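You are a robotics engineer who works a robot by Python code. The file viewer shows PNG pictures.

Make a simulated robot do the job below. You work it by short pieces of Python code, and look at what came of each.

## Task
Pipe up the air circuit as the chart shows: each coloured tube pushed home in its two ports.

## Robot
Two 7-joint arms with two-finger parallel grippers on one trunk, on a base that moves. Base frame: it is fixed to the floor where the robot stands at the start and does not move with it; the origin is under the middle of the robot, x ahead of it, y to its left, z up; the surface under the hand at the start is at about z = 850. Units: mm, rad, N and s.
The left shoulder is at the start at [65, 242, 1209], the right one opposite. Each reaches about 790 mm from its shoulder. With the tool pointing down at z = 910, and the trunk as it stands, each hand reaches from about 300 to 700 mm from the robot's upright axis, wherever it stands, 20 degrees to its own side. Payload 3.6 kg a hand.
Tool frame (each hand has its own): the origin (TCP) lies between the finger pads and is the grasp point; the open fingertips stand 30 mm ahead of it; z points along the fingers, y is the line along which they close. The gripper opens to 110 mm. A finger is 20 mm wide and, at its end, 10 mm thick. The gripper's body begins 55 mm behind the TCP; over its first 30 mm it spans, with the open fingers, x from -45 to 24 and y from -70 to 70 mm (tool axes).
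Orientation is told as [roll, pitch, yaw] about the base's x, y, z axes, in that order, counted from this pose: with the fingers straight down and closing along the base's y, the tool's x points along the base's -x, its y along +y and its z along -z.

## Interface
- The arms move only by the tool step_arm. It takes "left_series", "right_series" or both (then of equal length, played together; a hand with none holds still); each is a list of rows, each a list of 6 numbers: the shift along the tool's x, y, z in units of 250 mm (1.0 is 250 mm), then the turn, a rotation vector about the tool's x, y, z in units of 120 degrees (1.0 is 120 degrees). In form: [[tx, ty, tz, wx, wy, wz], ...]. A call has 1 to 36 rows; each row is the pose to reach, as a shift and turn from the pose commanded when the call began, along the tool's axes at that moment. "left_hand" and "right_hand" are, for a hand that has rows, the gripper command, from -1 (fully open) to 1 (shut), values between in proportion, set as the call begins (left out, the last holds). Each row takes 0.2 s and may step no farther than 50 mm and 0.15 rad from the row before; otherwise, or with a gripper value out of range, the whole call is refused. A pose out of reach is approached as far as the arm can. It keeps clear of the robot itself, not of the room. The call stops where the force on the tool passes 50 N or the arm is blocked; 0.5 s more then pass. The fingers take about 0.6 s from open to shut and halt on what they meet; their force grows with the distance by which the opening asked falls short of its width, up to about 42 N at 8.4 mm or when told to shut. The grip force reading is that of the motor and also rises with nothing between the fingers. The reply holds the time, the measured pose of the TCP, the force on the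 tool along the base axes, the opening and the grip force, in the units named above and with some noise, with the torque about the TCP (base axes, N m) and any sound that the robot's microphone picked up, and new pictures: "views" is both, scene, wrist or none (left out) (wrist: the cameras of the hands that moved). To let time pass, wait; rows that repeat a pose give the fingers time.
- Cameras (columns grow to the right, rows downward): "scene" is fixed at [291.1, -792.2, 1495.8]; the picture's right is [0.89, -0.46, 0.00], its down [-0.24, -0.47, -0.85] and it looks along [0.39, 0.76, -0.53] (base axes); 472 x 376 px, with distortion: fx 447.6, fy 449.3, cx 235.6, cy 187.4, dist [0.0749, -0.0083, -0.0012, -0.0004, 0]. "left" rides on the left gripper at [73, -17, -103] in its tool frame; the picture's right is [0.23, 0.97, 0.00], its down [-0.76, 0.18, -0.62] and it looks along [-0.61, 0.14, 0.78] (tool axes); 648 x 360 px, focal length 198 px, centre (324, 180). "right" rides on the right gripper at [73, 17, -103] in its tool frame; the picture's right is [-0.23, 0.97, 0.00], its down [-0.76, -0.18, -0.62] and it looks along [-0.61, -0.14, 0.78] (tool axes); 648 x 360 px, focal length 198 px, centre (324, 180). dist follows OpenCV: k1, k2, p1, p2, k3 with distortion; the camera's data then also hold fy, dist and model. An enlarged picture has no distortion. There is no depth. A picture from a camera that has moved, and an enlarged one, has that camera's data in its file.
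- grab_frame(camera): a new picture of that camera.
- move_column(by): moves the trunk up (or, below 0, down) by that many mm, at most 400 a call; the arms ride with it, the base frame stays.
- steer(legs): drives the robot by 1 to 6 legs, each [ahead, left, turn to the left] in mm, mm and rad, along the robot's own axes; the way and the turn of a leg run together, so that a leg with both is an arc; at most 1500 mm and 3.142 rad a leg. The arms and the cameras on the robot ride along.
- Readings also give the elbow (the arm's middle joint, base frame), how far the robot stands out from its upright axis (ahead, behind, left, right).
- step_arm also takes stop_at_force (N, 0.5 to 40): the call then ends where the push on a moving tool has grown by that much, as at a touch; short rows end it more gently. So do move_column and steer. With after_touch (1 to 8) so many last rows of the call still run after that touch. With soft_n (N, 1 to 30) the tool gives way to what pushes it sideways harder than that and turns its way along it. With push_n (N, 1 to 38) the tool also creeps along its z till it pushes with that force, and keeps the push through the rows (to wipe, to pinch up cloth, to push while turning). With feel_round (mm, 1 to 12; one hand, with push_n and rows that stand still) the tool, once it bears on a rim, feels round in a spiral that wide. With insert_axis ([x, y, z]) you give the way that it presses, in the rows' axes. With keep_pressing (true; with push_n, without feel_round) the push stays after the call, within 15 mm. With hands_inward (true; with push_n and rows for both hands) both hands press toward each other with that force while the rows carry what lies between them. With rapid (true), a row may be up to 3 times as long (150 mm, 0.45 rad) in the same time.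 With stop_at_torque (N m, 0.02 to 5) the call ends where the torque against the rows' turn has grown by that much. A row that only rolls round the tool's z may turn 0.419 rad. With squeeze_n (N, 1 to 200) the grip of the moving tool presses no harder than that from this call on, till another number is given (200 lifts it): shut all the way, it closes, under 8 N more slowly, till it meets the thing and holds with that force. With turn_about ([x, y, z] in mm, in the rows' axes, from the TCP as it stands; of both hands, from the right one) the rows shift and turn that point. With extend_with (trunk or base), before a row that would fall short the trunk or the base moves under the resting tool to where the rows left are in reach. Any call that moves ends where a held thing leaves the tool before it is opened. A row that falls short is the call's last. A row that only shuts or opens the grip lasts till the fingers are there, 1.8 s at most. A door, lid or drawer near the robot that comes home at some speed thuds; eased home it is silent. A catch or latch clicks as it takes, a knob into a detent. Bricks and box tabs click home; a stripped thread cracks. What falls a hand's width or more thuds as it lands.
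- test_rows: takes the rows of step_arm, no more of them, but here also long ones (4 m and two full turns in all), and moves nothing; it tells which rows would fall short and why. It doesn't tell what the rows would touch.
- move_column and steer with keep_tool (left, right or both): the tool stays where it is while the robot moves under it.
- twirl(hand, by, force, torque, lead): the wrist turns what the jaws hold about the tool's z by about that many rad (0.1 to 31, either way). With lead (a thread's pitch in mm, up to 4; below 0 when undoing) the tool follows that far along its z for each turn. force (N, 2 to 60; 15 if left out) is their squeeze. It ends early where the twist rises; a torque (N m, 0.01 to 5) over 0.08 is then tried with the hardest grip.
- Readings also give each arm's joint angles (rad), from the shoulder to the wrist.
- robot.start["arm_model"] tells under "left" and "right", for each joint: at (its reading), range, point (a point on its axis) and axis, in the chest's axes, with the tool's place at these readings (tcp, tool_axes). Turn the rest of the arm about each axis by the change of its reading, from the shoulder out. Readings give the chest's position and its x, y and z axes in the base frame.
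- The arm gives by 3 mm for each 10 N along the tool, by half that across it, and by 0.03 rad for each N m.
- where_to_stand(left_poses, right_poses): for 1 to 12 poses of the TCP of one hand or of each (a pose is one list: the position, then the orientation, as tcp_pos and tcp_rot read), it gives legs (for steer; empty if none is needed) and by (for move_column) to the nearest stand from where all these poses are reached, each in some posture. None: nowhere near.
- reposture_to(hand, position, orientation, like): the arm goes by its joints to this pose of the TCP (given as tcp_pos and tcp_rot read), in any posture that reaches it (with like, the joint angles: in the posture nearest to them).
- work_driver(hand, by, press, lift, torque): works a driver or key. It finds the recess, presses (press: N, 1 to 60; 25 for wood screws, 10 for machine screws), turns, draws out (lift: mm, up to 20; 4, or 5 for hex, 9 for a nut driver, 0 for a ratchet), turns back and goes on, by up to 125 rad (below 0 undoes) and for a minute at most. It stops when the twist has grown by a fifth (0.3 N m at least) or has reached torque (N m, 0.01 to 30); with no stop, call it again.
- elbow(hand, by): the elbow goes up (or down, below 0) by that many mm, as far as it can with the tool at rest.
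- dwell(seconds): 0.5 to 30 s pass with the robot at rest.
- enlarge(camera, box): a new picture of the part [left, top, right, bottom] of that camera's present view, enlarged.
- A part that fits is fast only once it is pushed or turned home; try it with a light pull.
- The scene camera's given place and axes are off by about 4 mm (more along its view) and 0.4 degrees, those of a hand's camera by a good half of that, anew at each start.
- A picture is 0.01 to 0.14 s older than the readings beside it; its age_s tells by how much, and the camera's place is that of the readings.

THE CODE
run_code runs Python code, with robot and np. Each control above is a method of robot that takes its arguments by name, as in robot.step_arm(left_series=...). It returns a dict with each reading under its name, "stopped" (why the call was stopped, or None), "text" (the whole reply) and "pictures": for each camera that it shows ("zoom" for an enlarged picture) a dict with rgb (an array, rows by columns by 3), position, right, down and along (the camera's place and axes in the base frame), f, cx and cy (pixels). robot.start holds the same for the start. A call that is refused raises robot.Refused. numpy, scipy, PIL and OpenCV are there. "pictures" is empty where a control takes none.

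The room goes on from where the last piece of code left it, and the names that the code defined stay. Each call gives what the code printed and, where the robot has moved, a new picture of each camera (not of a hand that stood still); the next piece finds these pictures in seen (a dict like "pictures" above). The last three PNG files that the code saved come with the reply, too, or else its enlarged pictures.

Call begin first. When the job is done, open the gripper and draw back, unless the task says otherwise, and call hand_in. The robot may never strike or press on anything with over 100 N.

Request:
begin()

```text
The code runs in /workdir/runs/start0.
time_s: 0.0
left_tcp_pos: [408.6, 286.4, 1224.3]
left_tcp_rot: [-0.003, -0.002, 0.004]
left_wrist_force: [0.3, -0.7, -0.3]
left_torque: [0.02, 0.05, -0.02]
left_width: 110.0
left_grasp_force: 0.0
left_joint angles: [2.512, 0.977, -1.923, 1.881, 2.861, -2.192, 1.646]
left_elbow: [208.5, 484.7, 1342.8]
right_tcp_pos: [323.9, -127.9, 1213.7]
right_tcp_rot: [0.0, 0.002, 0.0]
right_wrist_force: [-0.5, 0.1, -0.8]
right_torque: [0.02, -0.04, 0.02]
right_width: 110.1
right_grasp_force: 0.1
right_joint angles: [2.213, 0.654, -1.422, 2.124, -1.714, 2.143, -2.335]
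right_elbow: [293.6, -408.6, 1344.3]
trunk travel left (down, up): [-325.0, 438.0]
robot x, y, heading: [0.7, -3.8, 0.001]
stands out: [461.0, 270.0, 558.0, 473.0]
chest position: [46.0, 0.6, 1210.9]
chest axes: [[0.992, 0.0, -0.1266], [0.0, 1.0, -0.0001], [0.1266, 0.0001, 0.992]]
at 0 s; pictures: scene, right, left
```

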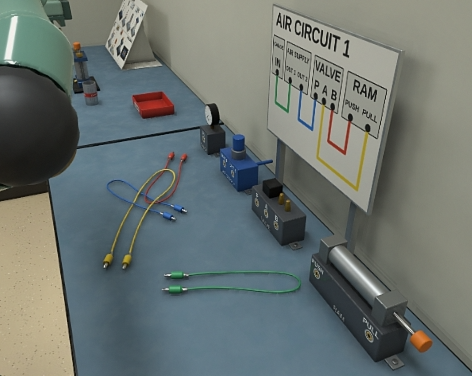

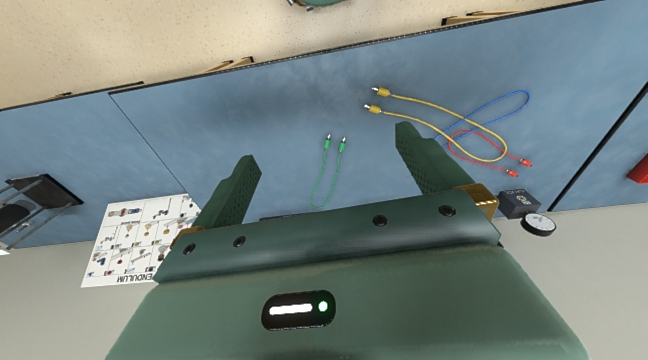

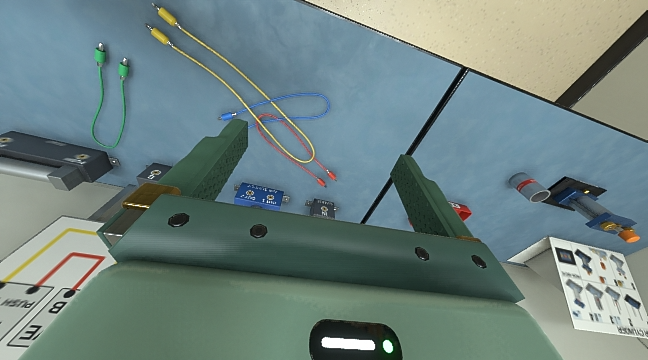

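```python
import numpy as np, cv2
from PIL import Image
print(robot.start.keys())
print({k:(v if k!='rgb' else v.shape) for k,v in robot.start['pictures']['scene'].items()})
def save(p,name):
    Image.fromarray(np.asarray(p['rgb']).astype(np.uint8)).save(name)
r=robot.enlarge(camera='scene',box=[255,0,415,220]); save(r['pictures']['zoom'],'a.png')
print(r['text'])
r=robot.enlarge(camera='scene',box=[190,95,320,260]); save(r['pictures']['zoom'],'b.png')
r=robot.enlarge(camera='scene',box=[90,140,250,310]); save(r['pictures']['zoom'],'c.png')
print({k:(v if k!='rgb' else v.shape) for k,v in r['pictures']['zoom'].items()})
print(robot.start['arm_model'])
```

```text
dict_keys(['stopped', 'text', 'time_s', 'left_tcp_pos', 'left_tcp_rot', 'left_wrist_force', 'left_torque', 'left_width', 'left_grasp_force', 'left_joint angles', 'left_elbow', 'right_tcp_pos', 'right_tcp_rot', 'right_wrist_force', 'right_torque', 'right_width', 'right_grasp_force', 'right_joint angles', 'right_elbow', 'trunk travel left (down, up)', 'robot x, y, heading', 'stands out', 'chest position', 'chest axes', 'pictures', 'arm_model'])
{'position': array([ 291.1, -792.2, 1495.8]), 'right': array([ 0.8874, -0.4611,  0.    ]), 'down': array([-0.2423, -0.4662, -0.8509]), 'along': array([ 0.3923,  0.755 , -0.5254]), 'f': 447.6, 'cx': 235.6, 'cy': 187.4, 'fy': 449.3, 'dist': array([ 0.0749, -0.0083, -0.0012, -0.0004,  0.    ]), 'model': 'radial', 'age_s': 0.029, 'rgb': (376, 472, 3)}
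1.74 times; it has an f, cx and cy of its own
{'position': array([ 291.1, -792.2, 1495.8]), 'right': array([ 0.8874, -0.4611,  0.    ]), 'down': array([-0.2423, -0.4662, -0.8509]), 'along': array([ 0.3923,  0.755 , -0.5254]), 'f': 997.9, 'cx': 380.8, 'cy': 105.1, 'age_s': 0.029, 'rgb': (376, 472, 3)}
{'left': {'at': [2.51153, 0.97773, -1.92388, 1.88146, 2.8599, -2.19178, 1.64637], 'range': [[-1.15192, 2.96706], [-0.40143, 2.56563], [-2.56563, 2.56563], [0.03491, 2.51327], [-2.86234, 2.86234], [-2.86234, 2.86234], [-3.00197, 3.00197]], 'point': [[19.4, 173.6, 0.2], [19.4, 241.6, 0.2], [50.2, 319.2, 42.5], [143.6, 485.0, 153.6], [214.7, 434.0, 194.5], [332.6, 286.6, 246.8], [339.7, 286.5, 192.2]], 'axis': [[0.0, -1.0, -0.0001], [-0.8083, 0.0, 0.5888], [-0.3291, -0.8292, -0.4518], [0.5897, 0.1933, -0.7842], [-0.6017, 0.7529, -0.2669], [-0.9211, 0.0644, 0.384], [-0.1296, 0.0008, 0.9916]], 'slides': [False, False, False, False, False, False, False], 'tcp': [357.2, 286.4, 58.4], 'tool_axes': [[-0.9916, -0.0015, -0.1296], [-0.0014, 1.0, -0.001], [0.1296, -0.0008, -0.9916]]}, 'right': {'at': [2.21325, 0.6552, -1.42192, 2.12476, -1.71374, 2.14414, -2.33455], 'range': [[-1.15192, 2.96706], [-0.40143, 2.56563], [-2.56563, 2.56563], [0.03491, 2.51327], [-2.86234, 2.86234], [-2.86234, 2.86234], [-3.00197, 3.00197]], 'point': [[19.4, -173.8, 0.2], [19.4, -241.8, 0.2], [78.8, -298.8, 44.7], [228.9, -409.0, 162.5], [250.7, -321.1, 196.2], [250.8, -127.7, 227.2], [257.7, -127.7, 172.7]], 'axis': [[0.0, -1.0, -0.0001], [0.5996, 0.0001, -0.8003], [0.6346, -0.6093, 0.4754], [-0.6653, -0.1177, 0.7372], [0.0005, 0.9874, 0.1582], [-0.5575, 0.5989, -0.5749], [0.1261, 0.0003, -0.992]], 'slides': [False, False, False, False, False, False, False], 'tcp': [274.8, -127.7, 38.7], 'tool_axes': [[-0.992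, -0.0002, -0.1261], [-0.0002, 1.0, 0.0003], [0.1261, 0.0003, -0.992]]}}
at 0 s; pictures: a.png, b.png, c.png
```

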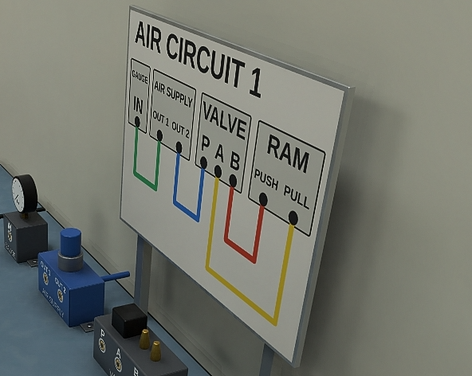

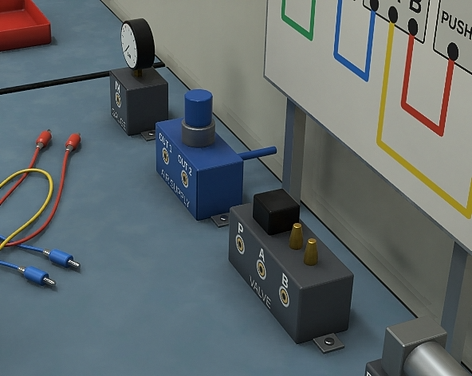

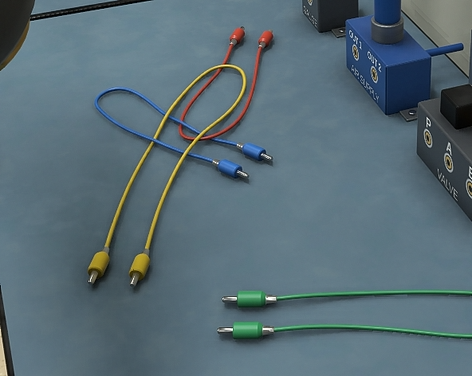

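```python
from scipy.spatial.transform import Rotation as Rot
def ray(p,u,v):
    if 'dist' in p and p.get('dist') is not None and np.any(np.asarray(p['dist'])!=0):
        K=np.array([[p['f'],0,p['cx']],[0,p.get('fy',p['f']),p['cy']],[0,0,1]])
        x,y=cv2.undistortPoints(np.array([[[u,v]]],float),K,np.asarray(p['dist'],float))[0,0]
    else:
        x=(u-p['cx'])/p['f']; y=(v-p['cy'])/p.get('fy',p['f'])
    d=np.asarray(p['along'])+x*np.asarray(p['right'])+y*np.asarray(p['down'])
    return np.asarray(p['position'],float),d/np.linalg.norm(d)
def proj(p,X):
    d=np.asarray(X,float)-p['position']
    c=np.array([d@p['right'],d@p['down'],d@p['along']])
    if 'dist' in p and p.get('dist') is not None:
        K=np.array([[p['f'],0,p['cx']],[0,p.get('fy',p['f']),p['cy']],[0,0,1]])
        return cv2.projectPoints(c[None],np.zeros(3),np.zeros(3),K,np.asarray(p['dist'],float))[0].ravel()
    return np.array([p['cx']+p['f']*c[0]/c[2],p['cy']+p.get('fy',p['f'])*c[1]/c[2]])
def onz(p,u,v,z):
    o,d=ray(p,u,v); return o+d*(z-o[2])/d[2]
def onplane(p,u,v,P,n):
    o,d=ray(p,u,v); n=np.asarray(n,float); return o+d*((np.asarray(P)-o)@n)/(d@n)
def tri(obs):
    A=np.zeros((3,3));b=np.zeros(3);R=[]
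    for p,u,v in obs:
        o,d=ray(p,u,v);M=np.eye(3)-np.outer(d,d);A+=M;b+=M@o;R.append((o,M))
    X=np.linalg.solve(A,b)
    return X,[round(float(np.linalg.norm(M@(X-o))),1) for o,M in R]
np.set_printoptions(precision=2,suppress=True,linewidth=150)
def zoom(cam,box,name=None):
    r=robot.enlarge(camera=cam,box=[int(b) for b in box]); p=r['pictures']['zoom']
    if name: save(p,name)
    return p
z1=zoom('scene',[300,230,440,376],'a.png')
z2=zoom('right',[300,70,560,230],'b.png')
z3=zoom('left',[0,0,360,230],'c.png')
S0=robot.start['pictures']
for k in S0: print(k,{a:(v if a!='rgb' else v.shape) for a,v in S0[k].items()})
print(tri([(S0['scene'],108,260),(S0['right'],381,91),(S0['left'],166,15)]))
print(tri([(S0['scene'],127,260),(S0['right'],374,109),(S0['left'],159,35)]))
print(tri([(S0['scene'],176,275),(S0['right'],342,147),(S0['left'],123,70)]))
print(tri([(S0['scene'],175,290),(S0['right'],327,144),(S0['left'],100,56)]))
```

```text
scene {'position': array([ 291.1, -792.2, 1495.8]), 'right': array([ 0.89, -0.46,  0.  ]), 'down': array([-0.24, -0.47, -0.85]), 'along': array([ 0.39,  0.76, -0.53]), 'f': 447.6, 'cx': 235.6, 'cy': 187.4, 'fy': 449.3, 'dist': array([ 0.07, -0.01, -0.  , -0.  ,  0.  ]), 'model': 'radial', 'age_s': 0.029, 'rgb': (376, 472, 3)}
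right {'position': array([ 251.5, -110.6, 1317.8]), 'right': array([0.23, 0.97, 0.  ]), 'down': array([ 0.76, -0.18,  0.62]), 'along': array([ 0.61, -0.14, -0.78]), 'f': 198.1, 'cx': 324.0, 'cy': 180.0, 'age_s': 0.05, 'rgb': (360, 648, 3)}
left {'position': array([ 336.2,  268.6, 1325.2]), 'right': array([-0.23,  0.97, -0.  ]), 'down': array([0.76, 0.18, 0.62]), 'along': array([ 0.61,  0.14, -0.78]), 'f': 198.1, 'cx': 324.0, 'cy': 180.0, 'age_s': 0.033, 'rgb': (360, 648, 3)}
(array([391.81, -13.93, 859.39]), [2.4, 2.4, 1.3])
(array([426.85, -32.98, 860.68]), [2.0, 2.1, 0.6])
(array([ 506.  , -122.02,  860.29]), [5.3, 3.1, 2.3])
(array([ 489.6 , -158.77,  858.21]), [5.3, 3.3, 2.0])
at 0 s; pictures: a.png, b.png, c.png
```

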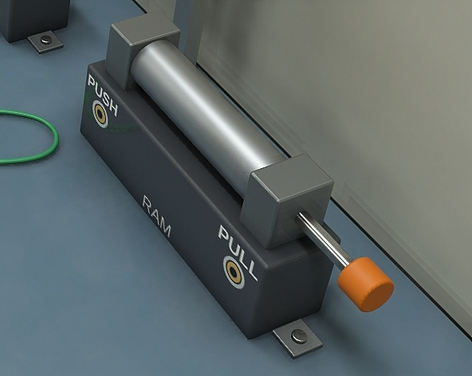

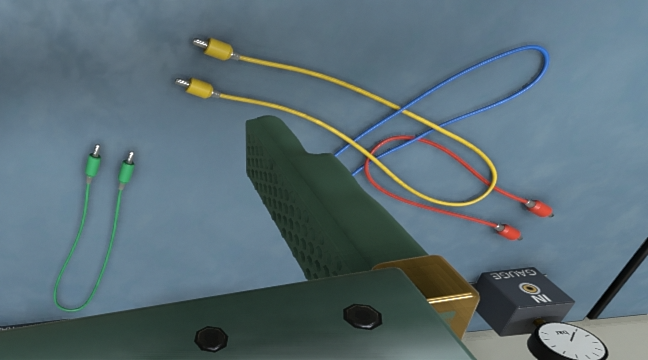

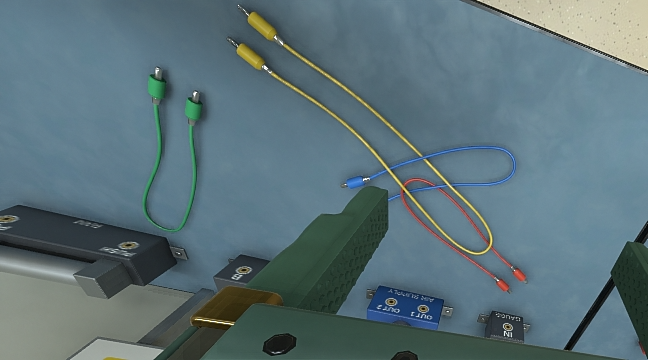

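```python
R0=np.diag([-1.,1,-1])
def rpy2R(r): return Rot.from_euler('xyz',r).as_matrix()@R0
def R2rpy(R): return Rot.from_matrix(R@R0.T).as_euler('xyz')
ST={'last':robot.start}
def upd(r):
    ST['last']=r; return r
def pose(h,r=None):
    r=r or ST['last']
    return np.array(r[h+'_tcp_pos'],float),rpy2R(r[h+'_tcp_rot'])
z4=zoom('scene',[195,115,275,195],'a.png')
z5=zoom('scene',[240,175,330,255],'b.png')
z6=zoom('left',[130,150,350,240],'c.png')
print(tri([(z1,100,113),(z3,128,245)]))
print(tri([(z1,234,271),(z3,8,218)]))
```

```text
(array([ 739.92, -276.7 ,  889.95]), [2.1, 2.1])
(array([ 729.16, -436.76,  887.47]), [1.5, 1.5])
at 0 s; pictures: a.png, b.png, c.png
```

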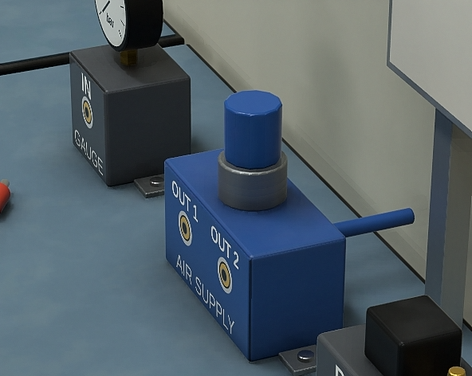

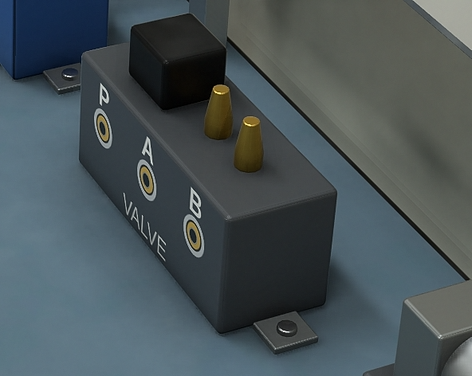

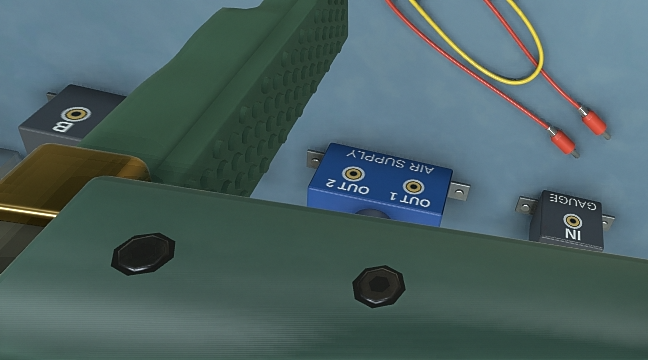

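```python
print('IN',tri([(z4,87,112),(z6,573,221)]))
print('OUT1',tri([(z4,185,227),(z6,413,187)]))
print('OUT2',tri([(z4,225,274),(z6,353,174)]))
print('B',tri([(z5,194,235),(z6,76,114)]))
for n,u,v in [('P',103,129),('A',147,181),('B',194,235)]: print(n,onz(z5,u,v,892))
s=S0['scene']
print('post',onz(s,349,252,850))
for u,v in [(273,5),(402,51),(370,213),(267,128)]: print(onplane(s,u,v,[850,0,0],[1,0,0]))
for n,u,v in [('edge',60,250),('edge',75,370),('wall',440,345),('wall',215,115),('blue',165,213),('blue',179,208),('red',170,158),('red',183,159),('gloop',300,283),('bloop',108,185),('yloop',170,171)]: print(n,onz(s,u,v,855))
```

```text
IN (array([785.61, 374.44, 893.05]), [1.0, 1.0])
OUT1 (array([773.74, 204.18, 892.81]), [1.3, 1.3])
OUT2 (array([769.88, 144.43, 892.17]), [1.4, 1.4])
B (array([ 752.52, -105.91,  890.22]), [1.9, 1.9])
P [755.6   -9.88 892.  ]
A [751.83 -60.46 892.  ]
B [ 748.75 -109.51  892.  ]
post [ 871.12 -221.25  850.  ]
[ 850.    105.54 1312.38]
[ 850.   -278.42 1303.48]
[ 850.   -278.79  997.43]
[ 850.    108.89 1021.08]
edge [306.15  74.66 855.  ]
edge [ 278.91 -250.35  855.  ]
wall [ 844.08 -487.67  855.  ]
wall [934.95 611.02 855.  ]
blue [557.83 102.37 855.  ]
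blue [596.69 106.89 855.  ]
red [670.71 370.91 855.  ]
red [703.35 346.87 855.  ]
gloop [ 716.12 -256.4   855.  ]
bloop [465.98 300.13 855.  ]
yloop [642.74 295.73 855.  ]
at 0 s; pictures: none, as the robot has not moved
```

```python
def Rt(yaw,tilt=0.,roll=0.):
    # heading yaw (direction of tool -x), fingers tilted toward the heading by tilt
    return Rot.from_euler('z',yaw).as_matrix()@Rot.from_euler('x',roll).as_matrix()@Rot.from_euler('y',-tilt).as_matrix()@R0
def mkrow(p0,Ra,p,R):
    return list(Ra.T@(np.asarray(p,float)-p0)/250.)+list(Rot.from_matrix(Ra.T@R).as_rotvec()/(2*np.pi/3))
def path(p0,Ra,wps,step=40.,astep=0.13,nmin=1):
    out=[];pp,Rp=p0,Ra
    for p,R in wps:
        p=np.asarray(p,float); R=Rp if R is None else R
        rv=Rot.from_matrix(Rp.T@R).as_rotvec()
        n=max(nmin,int(np.ceil(np.linalg.norm(p-pp)/step)),int(np.ceil(np.linalg.norm(rv)/astep)))
        for i in range(1,n+1):
            out.append((pp+(p-pp)*i/n,Rp@Rot.from_rotvec(rv*i/n).as_matrix()))
        pp,Rp=p,R
    return out
def show(r,h):
    p,R=pose(h,r)
    print(h,'t',r['time_s'],'pos',p,'rpy',np.round(r[h+'_tcp_rot'],3).tolist(),'F',r[h+'_wrist_force'],'w',r[h+'_width'],'g',r[h+'_grasp_force'],'stop:',r['stopped'])
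def go(h,wps,step=40.,astep=0.13,grip=None,hold=0,quiet=False,**kw):
    p0,Ra=pose(h)
    P=path(p0,Ra,wps,step,astep); P+= [P[-1]]*hold
    while P:
        p0,Ra=pose(h)
        k=len(P) if len(P)<=36 else 30
        # keep the turn of one call under 170 degrees
        for i in range(k):
            if np.linalg.norm(Rot.from_matrix(Ra.T@P[i][1]).as_rotvec())>2.8: k=i;break
        rows=[mkrow(p0,Ra,p,R) for p,R in P[:k]]; P=P[k:]
        a={h+'_series':rows}; a.update(kw)
        if grip is not None: a[h+'_hand']=grip
        r=upd(robot.step_arm(**a))
        if r['stopped']: break
    if not quiet: show(r,h)
    return r
def test(h,wps,step=60,astep=0.2):
    p0,Ra=pose(h)
    P=path(p0,Ra,wps,step,astep)
    rows=[mkrow(p0,Ra,p,R) for p,R in P]
    r=robot.test_rows(**{h+'_series':rows}); print(len(rows),r['text']); return r
def grab(cam,name=None):
    r=robot.grab_frame(camera=cam); p=r['pictures'][cam]
    if name: save(p,name)
    return p
r=go('right',[([450,-120,1060],Rt(0,0))])
print(r['text'])
r=go('left',[([520,260,1060],Rt(0,0))])
```

```text
right t 1.6 pos [ 449.8 -120.4 1060.4] rpy [0.0, 0.004, 0.0] F [-0.1, -0.8, 1.5] w 110.1 g 0.1 stop: None
time_s: 1.6
left_tcp_pos: [408.6, 286.7, 1224.7]
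left_tcp_rot: [-0.003, -0.003, 0.004]
left_wrist_force: [-0.3, -0.1, 0.0]
left_torque: [0.0, 0.0, 0.01]
left_width: 110.0
left_grasp_force: 0.1
left_joint angles: [2.512, 0.977, -1.923, 1.88, 2.861, -2.192, 1.646]
left_elbow: [208.5, 484.7, 1342.8]
right_tcp_pos: [449.8, -120.4, 1060.4]
right_tcp_rot: [0.0, 0.004, 0.0]
right_wrist_force: [-0.1, -0.8, 1.5]
right_torque: [0.0, -0.01, 0.0]
right_width: 110.1
right_grasp_force: 0.1
right_joint angles: [1.901, 0.574, -1.689, 1.861, -1.986, 1.836, -2.45]
right_elbow: [336.3, -387.8, 1262.7]
right joints allow a turn about the tool's z of: [5.934, -0.524]
trunk travel left (down, up): [-325.0, 438.0]
robot x, y, heading: [0.7, -3.8, 0.001]
stands out: [509.0, 270.0, 558.0, 449.0]
chest position: [45.6, 0.6, 1211.0]
chest axes: [[0.992, 0.0, -0.1263], [0.0, 1.0, -0.0001], [0.1263, 0.0001, 0.992]]
left t 3.3 pos [ 518.1  259.8 1058.6] rpy [0.0, 0.002, 0.003] F [-0.7, 0.1, 0.7] w 110.0 g 0.1 stop: None
at 3 s; pictures: scene, right, left
```

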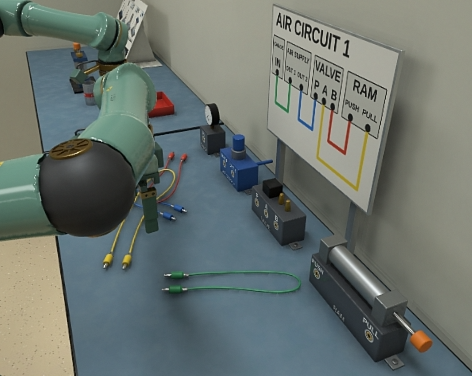

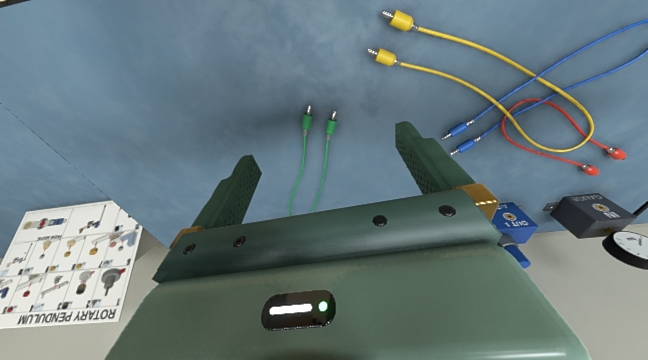

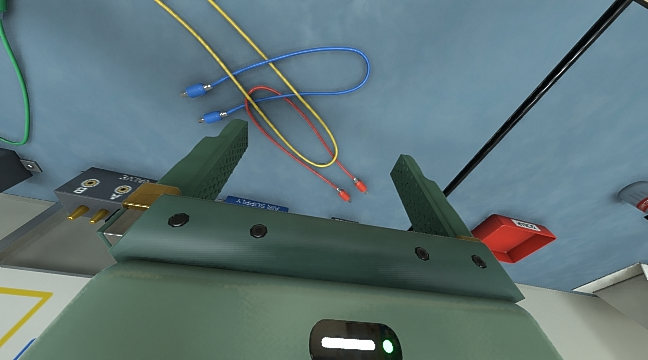

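```python
S1=dict(seen)
a1=zoom('left',[170,30,390,210],'a.png')
a2=zoom('right',[355,0,463,70],'b.png')
a3=zoom('left',[205,50,315,125],'c.png')
```

```text
at 3 s; pictures: a.png, b.png, c.png
```

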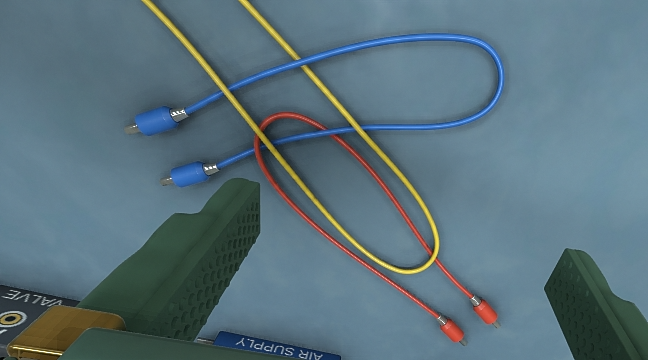

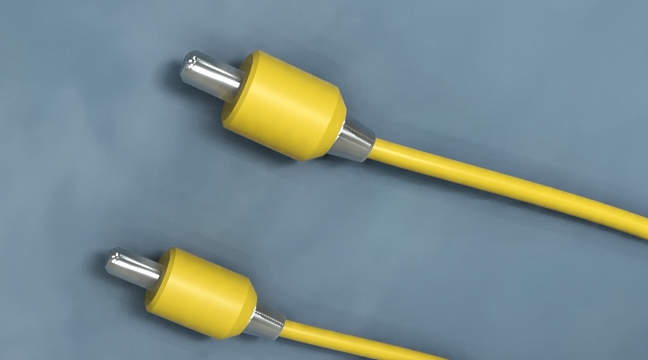

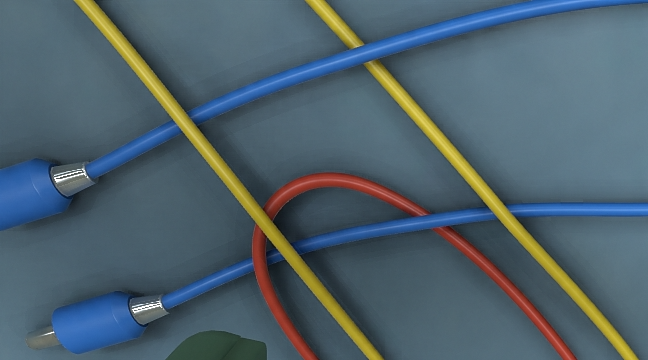

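```python
import time
for n,u,v in [('tip',184,64),('stem base',240,85),('front',238,88),('rear cyl',322,118),('rear',338,135),('ferr end',372,150),('sideA',262,50),('sideB',223,125),('stemA',203,55),('stemB',193,85)]:
    print(n,onz(a2,u,v,859))
def gw(w): return float(np.clip(1-2*w/110.,-1,1))
p,R=pose('right')
r=go('right',[(p,R)],grip=gw(18),hold=4)
b1=zoom('right',[230,90,420,230],'a.png')
b2=zoom('scene',[110,160,200,240],'b.png')
b3=zoom('right',[270,90,380,150],'c.png')
```

```text
tip [383.29 -34.96 859.  ]
stem base [389.96 -22.56 859.  ]
front [390.41 -23.01 859.  ]
rear cyl [400.4   -3.93 859.  ]
rear [404.5   -0.15 859.  ]
ferr end [409.25   7.85 859.  ]
sideA [384.82 -17.6  859.  ]
sideB [396.48 -26.56 859.  ]
stemA [382.68 -30.67 859.  ]
stemB [387.52 -33.12 859.  ]
right t 5.7 pos [ 449.9 -120.1 1060.8] rpy [0.0, 0.002, 0.0] F [-0.3, 0.3, -0.7] w 17.8 g 0.0 stop: None
at 6 s; pictures: scene, right, a.png, b.png, c.png
```

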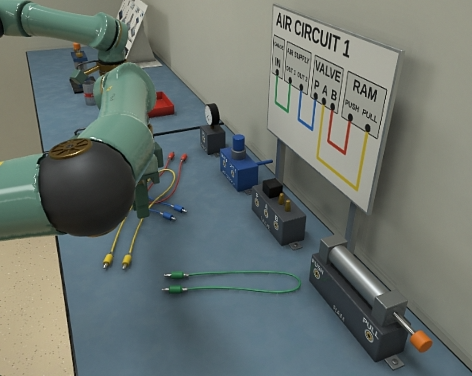

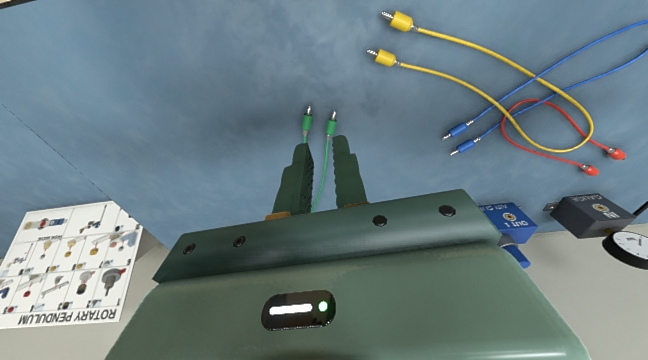

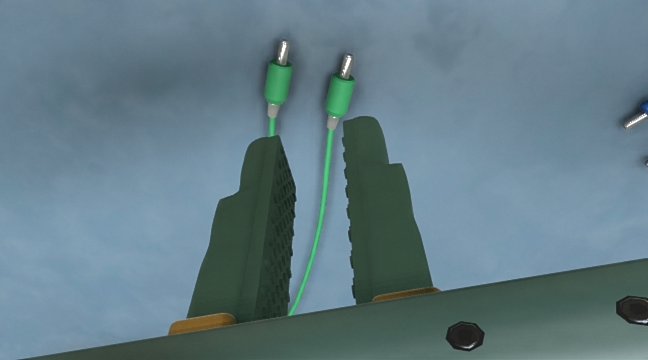

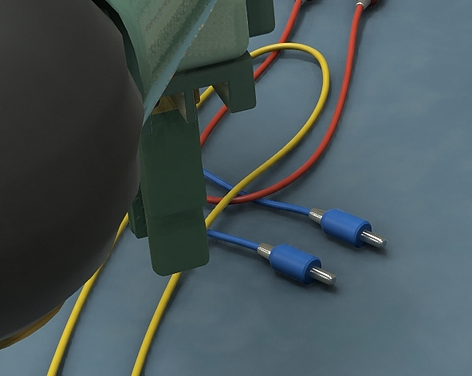

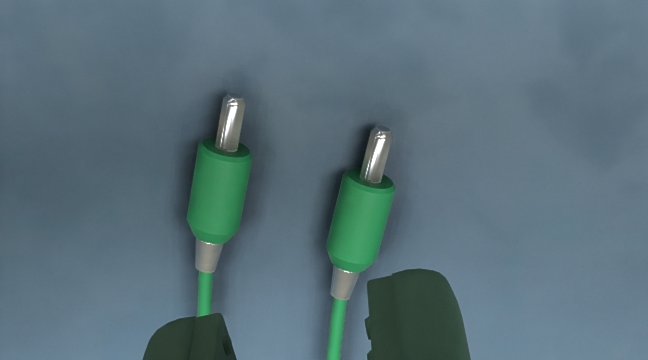

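```python
TH=np.radians(25); YW=-0.069
def P6(p,R): return list(map(float,p))+list(map(float,R2rpy(R)))
PORT={'IN':[785.6,374.4,892],'OUT1':[773.7,204.2,892],'OUT2':[769.9,144.4,892],'P':[758,-6,892],'A':[755,-56,892],'B':[752.5,-106,892],'PUSH':[740,-276.7,892],'PULL':[729,-436.8,892]}
for h,names in [('right',['PULL','PUSH','B','A']),('left',['P','OUT2','OUT1','IN'])]:
    ps=[P6(np.array(PORT[n])+[-22,0,25],Rt(YW,TH)) for n in names]
    r=robot.where_to_stand(**{h+'_poses':ps}); print(h,r['text'])
test('right',[(np.array(PORT['PULL'])+[-22,0,25],Rt(YW,TH))])
test('right',[(np.array(PORT['A'])+[-22,0,25],Rt(YW,TH))])
test('left',[(np.array(PORT['IN'])+[-22,0,25],Rt(YW,TH))])
test('left',[(np.array(PORT['P'])+[-22,0,25],Rt(YW,TH))])
```

```text
right legs: [[150.0, 0.0, 0.0]]
by: 0.0
left legs: [[225.0, 0.0, 0.0]]
by: 0.0
8 right hand would fall short: row 7, 8 (row 7: joint 7 at its end (1 is at the shoulder); short by 22.0 mm and 0.017 rad; another posture of the arm reaches the last pose; with extend_with the robot looks for a place from which the rows are in reach)
6 right hand would fall short: row 6 (row 6: the arm is stretched; short by 34.0 mm and 0.052 rad; the last pose is in reach with the trunk moved by -200.0 mm; with extend_with the robot looks for a place from which the rows are in reach)
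6 left hand would fall short: row 5, 6 (row 5: the arm is stretched; short by 7.0 mm and 0.017 rad; the last pose is in reach with the trunk moved by -100.0 mm; with extend_with the robot looks for a place from which the rows are in reach)
7 left hand would fall short: row 6, 7 (row 6: the arm is stretched; short by 16.0 mm and 0.017 rad; the last pose is in reach with the trunk moved by -150.0 mm; with extend_with the robot looks for a place from which the rows are in reach)
at 6 s; pictures: scene
```

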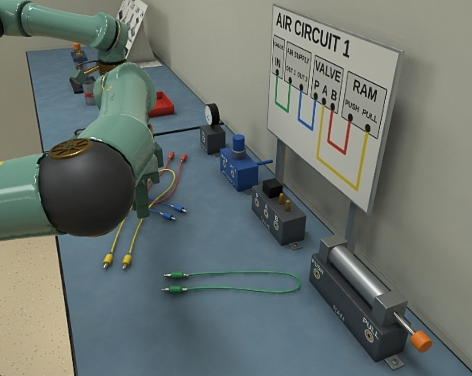

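```python
r=go('right',[([330,-250,1100],Rt(0.5,np.radians(-25)))],grip=-1)
print(r['text'])
```

```text
right t 7.5 pos [ 357.9 -222.9 1093.1] rpy [-0.022, 0.332, 0.369] F [-0.9, -0.4, 0.3] w 109.9 g 0.0 stop: None
time_s: 7.5
left_tcp_pos: [520.3, 259.8, 1057.1]
left_tcp_rot: [-0.001, 0.0, 0.001]
left_wrist_force: [-0.3, -0.3, -0.4]
left_torque: [-0.01, -0.01, -0.03]
left_width: 110.0
left_grasp_force: 0.0
left_joint angles: [1.976, 0.799, -1.845, 1.627, 2.318, -1.794, 1.354]
left_elbow: [296.3, 446.9, 1264.2]
right_tcp_pos: [357.9, -222.9, 1093.1]
right_tcp_rot: [-0.022, 0.332, 0.369]
right_wrist_force: [-0.9, -0.4, 0.3]
right_torque: [0.0, 0.01, 0.0]
right_width: 109.9
right_grasp_force: 0.0
right_joint angles: [2.382, 0.735, -2.185, 2.077, -1.55, 1.831, -3.007]
right_elbow: [269.4, -430.3, 1353.4]
right hand out of reach, approached as far as the arm can: row 5 (row 5: joint 7 at its end (1 is at the shoulder); short by 9.0 mm and 0.052 rad)
right joints allow a turn about the tool's z of: [5.934, 0.0]
trunk travel left (down, up): [-325.0, 438.0]
robot x, y, heading: [0.7, -3.9, 0.001]
stands out: [572.0, 270.0, 519.0, 508.0]
chest position: [46.7, 0.7, 1211.4]
chest axes: [[0.9918, -0.0002, -0.1275], [0.0002, 1.0, 0.0001], [0.1275, -0.0001, 0.9918]]
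at 8 s; pictures: scene, right
```

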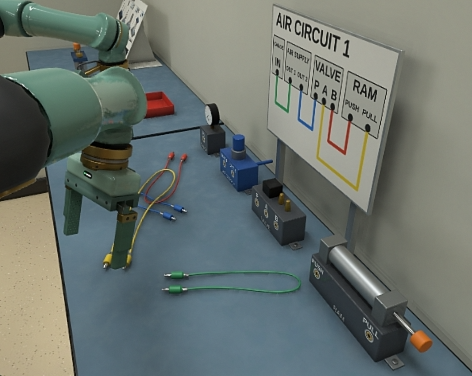

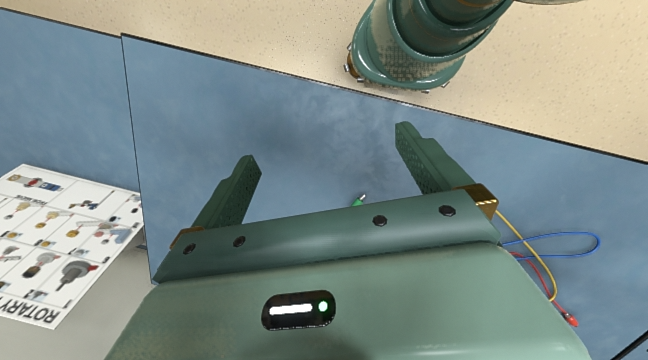

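```python
AM=robot.start['arm_model']
def chest(r=None):
    r=r or ST['last']; return np.array(r['chest position'],float),np.array(r['chest axes'],float).T
def fk(h,q,ch=None,allp=False):
    m=AM[h]; R=np.eye(3); t=np.zeros(3); pts=[];axs=[]
    for i in range(7):
        a=np.array(m['axis'][i]); a=a/np.linalg.norm(a); c=np.array(m['point'][i])
        pts.append(R@c+t); axs.append(R@a)
        Ri=Rot.from_rotvec(a*(q[i]-m['at'][i])).as_matrix()
        t=R@(c-Ri@c)+t; R=R@Ri
    cp,cR=ch or chest()
    p=cp+cR@(R@np.array(m['tcp'])+t); Rr=cR@R@np.array(m['tool_axes']).T
    if allp: return p,Rr,[cp+cR@x for x in pts],[cR@a for a in axs]
    return p,Rr
for h in ('left','right'):
    p,R=fk(h,ST['last'][h+'_joint angles']); print(p,R2rpy(R),pose(h)[0])
r=go('right',[([480,-250,1080],Rt(0,0))])
r=upd(robot.move_column(by=-150,keep_tool='both')); print(r['text'])
```

```text
[ 519.28  261.14 1058.76] [-0. -0.  0.] [ 520.3  259.8 1057.1]
[ 356.55 -221.36 1092.53] [-0.02  0.33  0.37] [ 357.9 -222.9 1093.1]
right t 8.8 pos [ 477.9 -248.9 1079.3] rpy [-0.006, 0.001, -0.004] F [0.2, -0.4, 1.0] w 109.9 g 0.0 stop: None
time_s: 11.7
left_tcp_pos: [518.9, 261.0, 1059.3]
left_tcp_rot: [-0.001, -0.003, 0.001]
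left_wrist_force: [0.2, 0.0, -0.2]
left_torque: [-0.02, -0.03, -0.01]
left_width: 110.0
left_grasp_force: 0.1
left_joint angles: [2.513, 0.829, -1.854, 1.693, 2.768, -2.145, 1.581]
left_elbow: [312.0, 452.4, 1189.1]
right_tcp_pos: [479.9, -249.5, 1081.4]
right_tcp_rot: [-0.007, -0.002, -0.001]
right_wrist_force: [-0.2, 0.8, -0.5]
right_torque: [-0.01, -0.01, 0.02]
right_width: 109.9
right_grasp_force: 0.0
right_joint angles: [2.8, 0.799, -2.114, 1.806, -1.597, 1.995, -2.951]
right_elbow: [271.0, -447.3, 1237.7]
trunk travel left (down, up): [-175.0, 588.0]
robot x, y, heading: [0.7, -3.8, 0.001]
stands out: [571.0, 270.0, 526.0, 525.0]
chest position: [101.4, 0.1, 1061.7]
chest axes: [[0.9594, 0.0, -0.2821], [0.0, 1.0, 0.0001], [0.2821, -0.0001, 0.9594]]
at 12 s; pictures: scene, right
```

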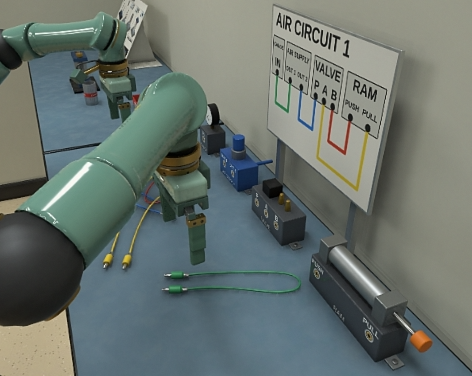

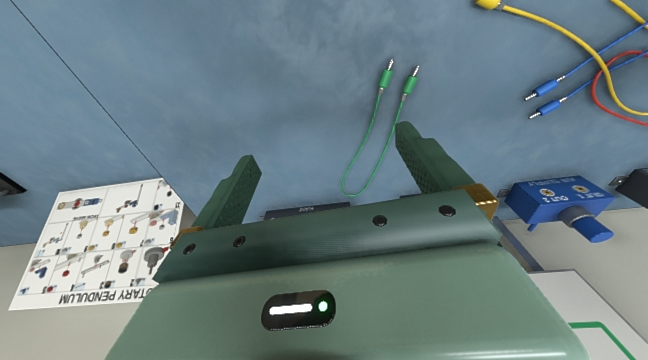

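```python
def fkq(h,q,ch):
    m=AM[h]; R=np.eye(3); t=np.zeros(3); pts=[];axs=[]
    for i in range(7):
        a=AX[h][i]; c=PT[h][i]
        pts.append(R@c+t); axs.append(R@a)
        Ri=cv2.Rodrigues(a*(q[i]-m['at'][i]))[0]
        t=R@(c-Ri@c)+t; R=R@Ri
    cp,cR=ch
    return cp+cR@(R@np.array(m['tcp'])+t), cR@R@np.array(m['tool_axes']).T, cp+np.array(pts)@cR.T, np.array(axs)@cR.T
AX={h:[np.array(a)/np.linalg.norm(a) for a in AM[h]['axis']] for h in AM}
PT={h:[np.array(a) for a in AM[h]['point']] for h in AM}
LIM=np.array(AM['right']['range'])
def ik(h,p,R,q0,ch=None,it=60,center=0.0):
    ch=ch or chest(); q=np.array(q0,float)
    for k in range(it):
        pp,RR,pts,axs=fkq(h,q,ch)
        e=np.r_[(np.asarray(p)-pp)/300.,cv2.Rodrigues(R@RR.T)[0].ravel()]
        J=np.vstack([np.cross(axs,pp-pts).T/300.,axs.T])
        Jp=J.T@np.linalg.inv(J@J.T+1e-3*np.eye(6))
        dq=Jp@e
        if center and k<it-10:
            u=(q-LIM.mean(1))/(LIM[:,1]-LIM[:,0])*2
            dq+=(np.eye(7)-np.linalg.pinv(J)@J)@(-center*u**5)
        n=np.abs(dq).max()
        if n>0.4: dq*=0.4/n
        q=np.clip(q+dq,LIM[:,0],LIM[:,1])
        if not center and np.linalg.norm(e)<1e-3: break
    return q,np.linalg.norm(e)*300,pts[3]
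def sols(h,p,R,n=40,ch=None,pr=True):
    rng=np.random.default_rng(0); out=[]
    for i in range(n):
        q0=np.r_[ST['last'][h+'_joint angles'][:4]+rng.normal(0,0.3,4),rng.uniform(-2.8,2.8,3)]
        q,e,el=ik(h,p,R,q0,ch,center=0.3)
        if e<1.5 and all(np.abs(q[4:]-o[0][4:]).max()>0.8 for o in out): out.append((q,el))
    if pr:
        for q,el in out: print('   ',q,'elbow',el.round(), 'margin %.2f'%min((q-LIM[:,0]).min(),(LIM[:,1]-q).min()))
    return out
t0=time.time()
for h,names in [('right',['PULL','PUSH','A','OUT2']),('left',['A','P','OUT2','IN'])]:
    for n in names:
        print(h,n); sols(h,np.array(PORT[n])+[-22,0,25],Rt(YW,TH),20)
for h in ('right','left'):
  for n,p,y in [('Y2',[427,-33],-2.07),('G',[500,-140],2.6),('B1',[558,102],-1.1),('R',[690,350],1.0)]:
    R=Rt(y,TH); print(h,n); sols(h,np.r_[p,855]-30*R[:,2],R,20)
print(time.time()-t0)
```

```text
right PULL
    [ 1.64 -0.09  1.03  1.1   1.7   1.95  1.76] elbow [ 429. -238. 1004.] margin 0.31
    [ 1.74  0.87 -1.24  1.1  -2.34  1.6   2.95] elbow [ 343. -461. 1041.] margin 0.06
    [ 1.72  0.86 -1.18  1.1   1.73 -1.62  0.76] elbow [ 344. -460. 1036.] margin 1.07
right PUSH
    [ 2.12  0.63 -1.94  1.26 -1.95  1.3  -2.78] elbow [ 382. -403. 1117.] margin 0.22
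    [ 1.76  0.64 -1.29  1.26  1.68 -1.69  1.17] elbow [ 386. -406. 1039.] margin 1.04
right A
    [ 2.07  0.06 -1.92  0.89 -1.94  1.39 -2.6 ] elbow [ 428. -231. 1112.] margin 0.40
    [ 1.8   0.07 -1.3   0.89  1.57 -1.75  1.4 ] elbow [ 433. -234. 1047.] margin 0.47
right OUT2
left A
left P
    [ 2.01 -0.14 -1.87  0.62 -1.9   1.39 -2.81] elbow [ 423.  171. 1096.] margin 0.19
    [ 1.83 -0.13 -1.31  0.63  1.56 -1.63  1.17] elbow [ 426.  172. 1057.] margin 0.27
left OUT2
    [ 2.07  0.28 -1.91  0.98 -1.87  1.3  -2.85] elbow [ 422.  302. 1113.] margin 0.16
    [ 1.8   0.29 -1.32  0.99  1.64 -1.65  1.1 ] elbow [ 427.  305. 1047.] margin 0.69
left IN
    [ 1.79 -0.09  1.23  0.73  1.63  1.68  1.96] elbow [ 433.  241. 1047.] margin 0.31
    [ 1.88  0.59 -1.48  0.73 -2.08  1.45  2.8 ] elbow [ 395.  391. 1066.] margin 0.20
    [ 1.76  0.56 -1.13  0.73  1.67 -1.59  0.52] elbow [ 398.  386. 1043.] margin 0.70
    [ 1.55  0.27 -0.03  0.73  0.85 -1.93  0.38] elbow [416. 323. 994.] margin 0.67
right Y2
    [ 2.16  0.03 -1.91  1.62 -1.76  2.01 -0.27] elbow [ 421. -223. 1140.] margin 0.43
    [ 2.06  0.06 -1.81  1.62  2.71 -2.16 -1.95] elbow [ 428. -231. 1114.] margin 0.15
right G
    [ 1.93  0.64 -1.68  1.59 -1.68  1.88  0.87] elbow [ 388. -404. 1072.] margin 0.89
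    [ 1.8   0.64 -1.5   1.59  2.63 -2.01 -0.96] elbow [ 388. -404. 1044.] margin 0.23
right B1
right R
left Y2
    [ 1.86  0.39 -1.58  1.88 -1.73  1.42  2.11] elbow [ 420.  333. 1057.] margin 0.63
    [ 1.7   0.38 -1.41  1.88  2.19 -1.61 -0.11] elbow [ 418.  330. 1016.] margin 0.63
left G
left B1
    [ 1.58  0.72 -1.22  1.89 -2.21  1.62  2.68] elbow [366. 426. 996.] margin 0.33
    [ 1.71  0.74 -1.4   1.89  1.91 -1.47  0.46] elbow [ 367.  432. 1026.] margin 0.63
left R
    [ 2.1   0.61 -2.02  1.25 -2.21  1.63 -1.97] elbow [ 386.  399. 1110.] margin 0.54
    [ 1.8   0.66 -1.48  1.25  1.72 -1.98  2.22] elbow [ 385.  409. 1045.] margin 0.78
    [ 1.4   0.47 -0.69  1.25  2.66  2.45 -2.81] elbow [387. 368. 951.] margin 0.19
    [ 1.3  -0.19  0.39  1.25  0.02 -2.24  1.33] elbow [397. 194. 917.] margin 0.21
16.01293396949768
at 12 s; pictures: none, as the robot has not moved
```

```python
pt=np.array([520,-260,1080.]);Rr=Rt(0,TH)
so=sols('right',pt,Rr,20)
qB,e,el=ik('right',pt,Rr,[1.9,0.65,-1.4,1.7,2.0,-1.8,1.2]); print(qB,e,el)
q0=np.array(ST['last']['right_joint angles'])
for s in np.linspace(0,1,11):
    p,R,pts,_=fkq('right',q0+(qB-q0)*s,chest()); print(p,R[:,2],pts[3])
```

```text
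[ 2.52  0.99 -1.72  1.99 -2.05  1.9  -2.75] elbow [ 277. -486. 1174.] margin 0.25
    [ 2.35  0.99 -1.5   1.99  2.34 -2.05  1.7 ] elbow [ 291. -487. 1150.] margin 0.52
[ 2.31  0.99 -1.45  1.99  2.34 -2.08  1.72] 0.08887256160238882 [ 294.58 -486.44 1144.94]
[ 478.4  -249.7  1081.82] [ 0. -0. -1.] [ 270.47 -447.9  1238.19]
[ 480.58 -173.59 1092.33] [ 0.03  0.38 -0.92] [ 275.87 -451.68 1229.09]
[ 481.39 -105.01 1135.12] [ 0.05  0.73 -0.68] [ 280.61 -455.49 1219.83]
[ 493.31  -64.6  1199.76] [ 0.13  0.94 -0.33] [ 284.68 -459.33 1210.45]
[ 523.69  -61.42 1261.36] [0.31 0.95 0.01] [ 288.08 -463.18 1201.  ]
[ 567.62  -89.39 1293.59] [0.56 0.81 0.19] [ 290.81 -467.05 1191.51]
[ 608.75 -132.52 1282.84] [0.79 0.59 0.14] [ 292.88 -470.92 1182.03]
[ 628.04 -174.87 1234.99] [ 0.92  0.38 -0.11] [ 294.28 -474.81 1172.59]
[ 614.78 -208.56 1171.  ] [ 0.87  0.22 -0.44] [ 295.04 -478.68 1163.24]
[ 573.13 -235.1  1114.59] [ 0.68  0.11 -0.73] [ 295.15 -482.55 1154.01]
[ 520. -260. 1080.] [ 0.42 -0.   -0.91] [ 294.62 -486.4  1144.94]
at 12 s; pictures: none, as the robot has not moved
```

```python
r=go('left',[([540,330,1040],Rt(0,0.2))],hold=2)
try:
    r=upd(robot.reposture_to(hand='right',position=pt.tolist(),orientation=R2rpy(Rr).tolist(),like=qB.tolist())); print(r['text'])
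except robot.Refused as e: print(e)
```

```text
left t 12.8 pos [ 539.7  329.  1039.5] rpy [0.01, -0.195, -0.006] F [0.2, -0.4, 0.6] w 110.0 g 0.0 stop: None
time_s: 18.3
left_tcp_pos: [539.9, 330.3, 1039.0]
left_tcp_rot: [0.01, -0.195, -0.006]
left_wrist_force: [-0.5, 0.5, 0.0]
left_torque: [-0.01, 0.01, -0.02]
left_width: 110.0
left_grasp_force: 0.1
left_joint angles: [2.436, 1.033, -1.766, 1.763, 2.473, -2.058, 1.403]
left_elbow: [278.4, 497.8, 1147.9]
right_tcp_pos: [520.9, -259.5, 1078.8]
right_tcp_rot: [-0.004, -0.437, 0.005]
right_wrist_force: [0.1, 0.2, -0.8]
right_torque: [-0.04, 0.03, -0.02]
right_width: 109.9
right_grasp_force: 0.0
right_joint angles: [2.37, 0.99, -1.506, 1.997, 2.349, -2.054, 1.698]
right_elbow: [292.7, -488.7, 1150.3]
trunk travel left (down, up): [-175.0, 588.0]
robot x, y, heading: [0.7, -3.8, 0.001]
stands out: [573.0, 270.0, 565.0, 552.0]
chest position: [103.7, 0.4, 1058.7]
chest axes: [[0.958, 0.0, -0.2867], [0.0, 1.0, -0.0001], [0.2867, 0.0001, 0.958]]
at 18 s; pictures: scene, right, left
```

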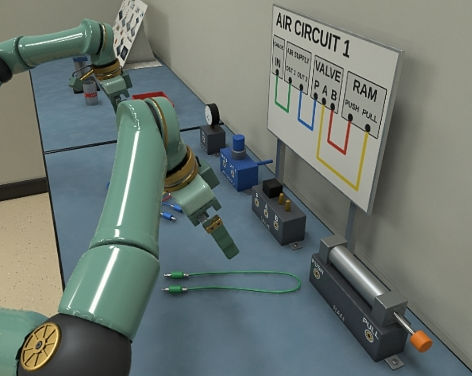

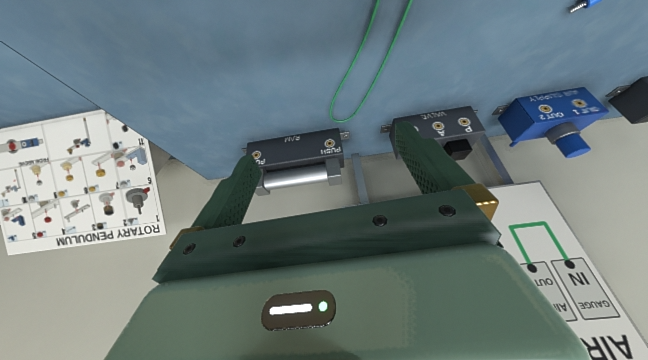

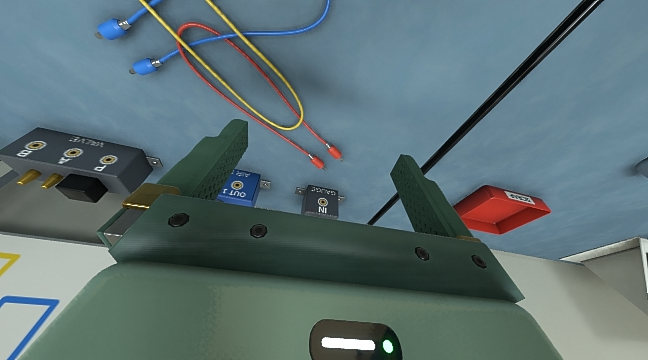

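```python
def around(cam,pic,X,w=108):
    u,v=proj(pic,X); H,W=pic['rgb'].shape[:2]; hh=w*H/W
    l=int(np.clip(round(u-w/2),0,W-w)); t=int(np.clip(round(v-hh/2),0,H-int(round(hh))))
    return [l,t,l+w,t+int(round(hh))]
r=go('right',[([650,-280,950],Rt(YW,np.radians(30)))],hold=3)
for i in range(4):
    r=upd(robot.dwell(seconds=0.5)); show(r,'right')
pic=grab('right')
z=zoom('right',around('right',pic,PORT['PUSH']),'a.png'); print(proj(z,PORT['PUSH']),{k:v for k,v in z.items() if k!='rgb'})
z=zoom('scene',[250,200,400,330],'b.png')
```

```text
right t 20.1 pos [ 649.6 -279.4  950.1] rpy [0.005, -0.52, -0.071] F [0.5, 0.1, -0.2] w 109.9 g 0.1 stop: None
right t 20.6 pos [ 649.4 -279.4  950.3] rpy [0.005, -0.52, -0.071] F [0.5, 0.0, -0.6] w 109.9 g 0.0 stop: None
right t 21.1 pos [ 649.4 -279.5  950.3] rpy [0.005, -0.52, -0.071] F [0.3, 0.0, 0.2] w 109.9 g 0.1 stop: None
right t 21.6 pos [ 649.4 -279.4  950.3] rpy [0.005, -0.52, -0.071] F [0.5, -0.7, -0.5] w 109.9 g 0.0 stop: None
right t 22.1 pos [ 649.4 -279.4  950.3] rpy [0.005, -0.52, -0.071] F [0.1, 0.2, -0.7] w 109.9 g 0.1 stop: None
[321.72 177.42] {'position': array([ 536.7, -256.1, 1004.2]), 'right': array([0.26, 0.96, 0.12]), 'down': array([ 0.34, -0.21,  0.92]), 'along': array([ 0.9 , -0.2 , -0.38]), 'f': 1188.8, 'cx': 216.0, 'cy': 336.0, 'age_s': 0.051}
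at 22 s; pictures: scene, right, a.png, b.png
```

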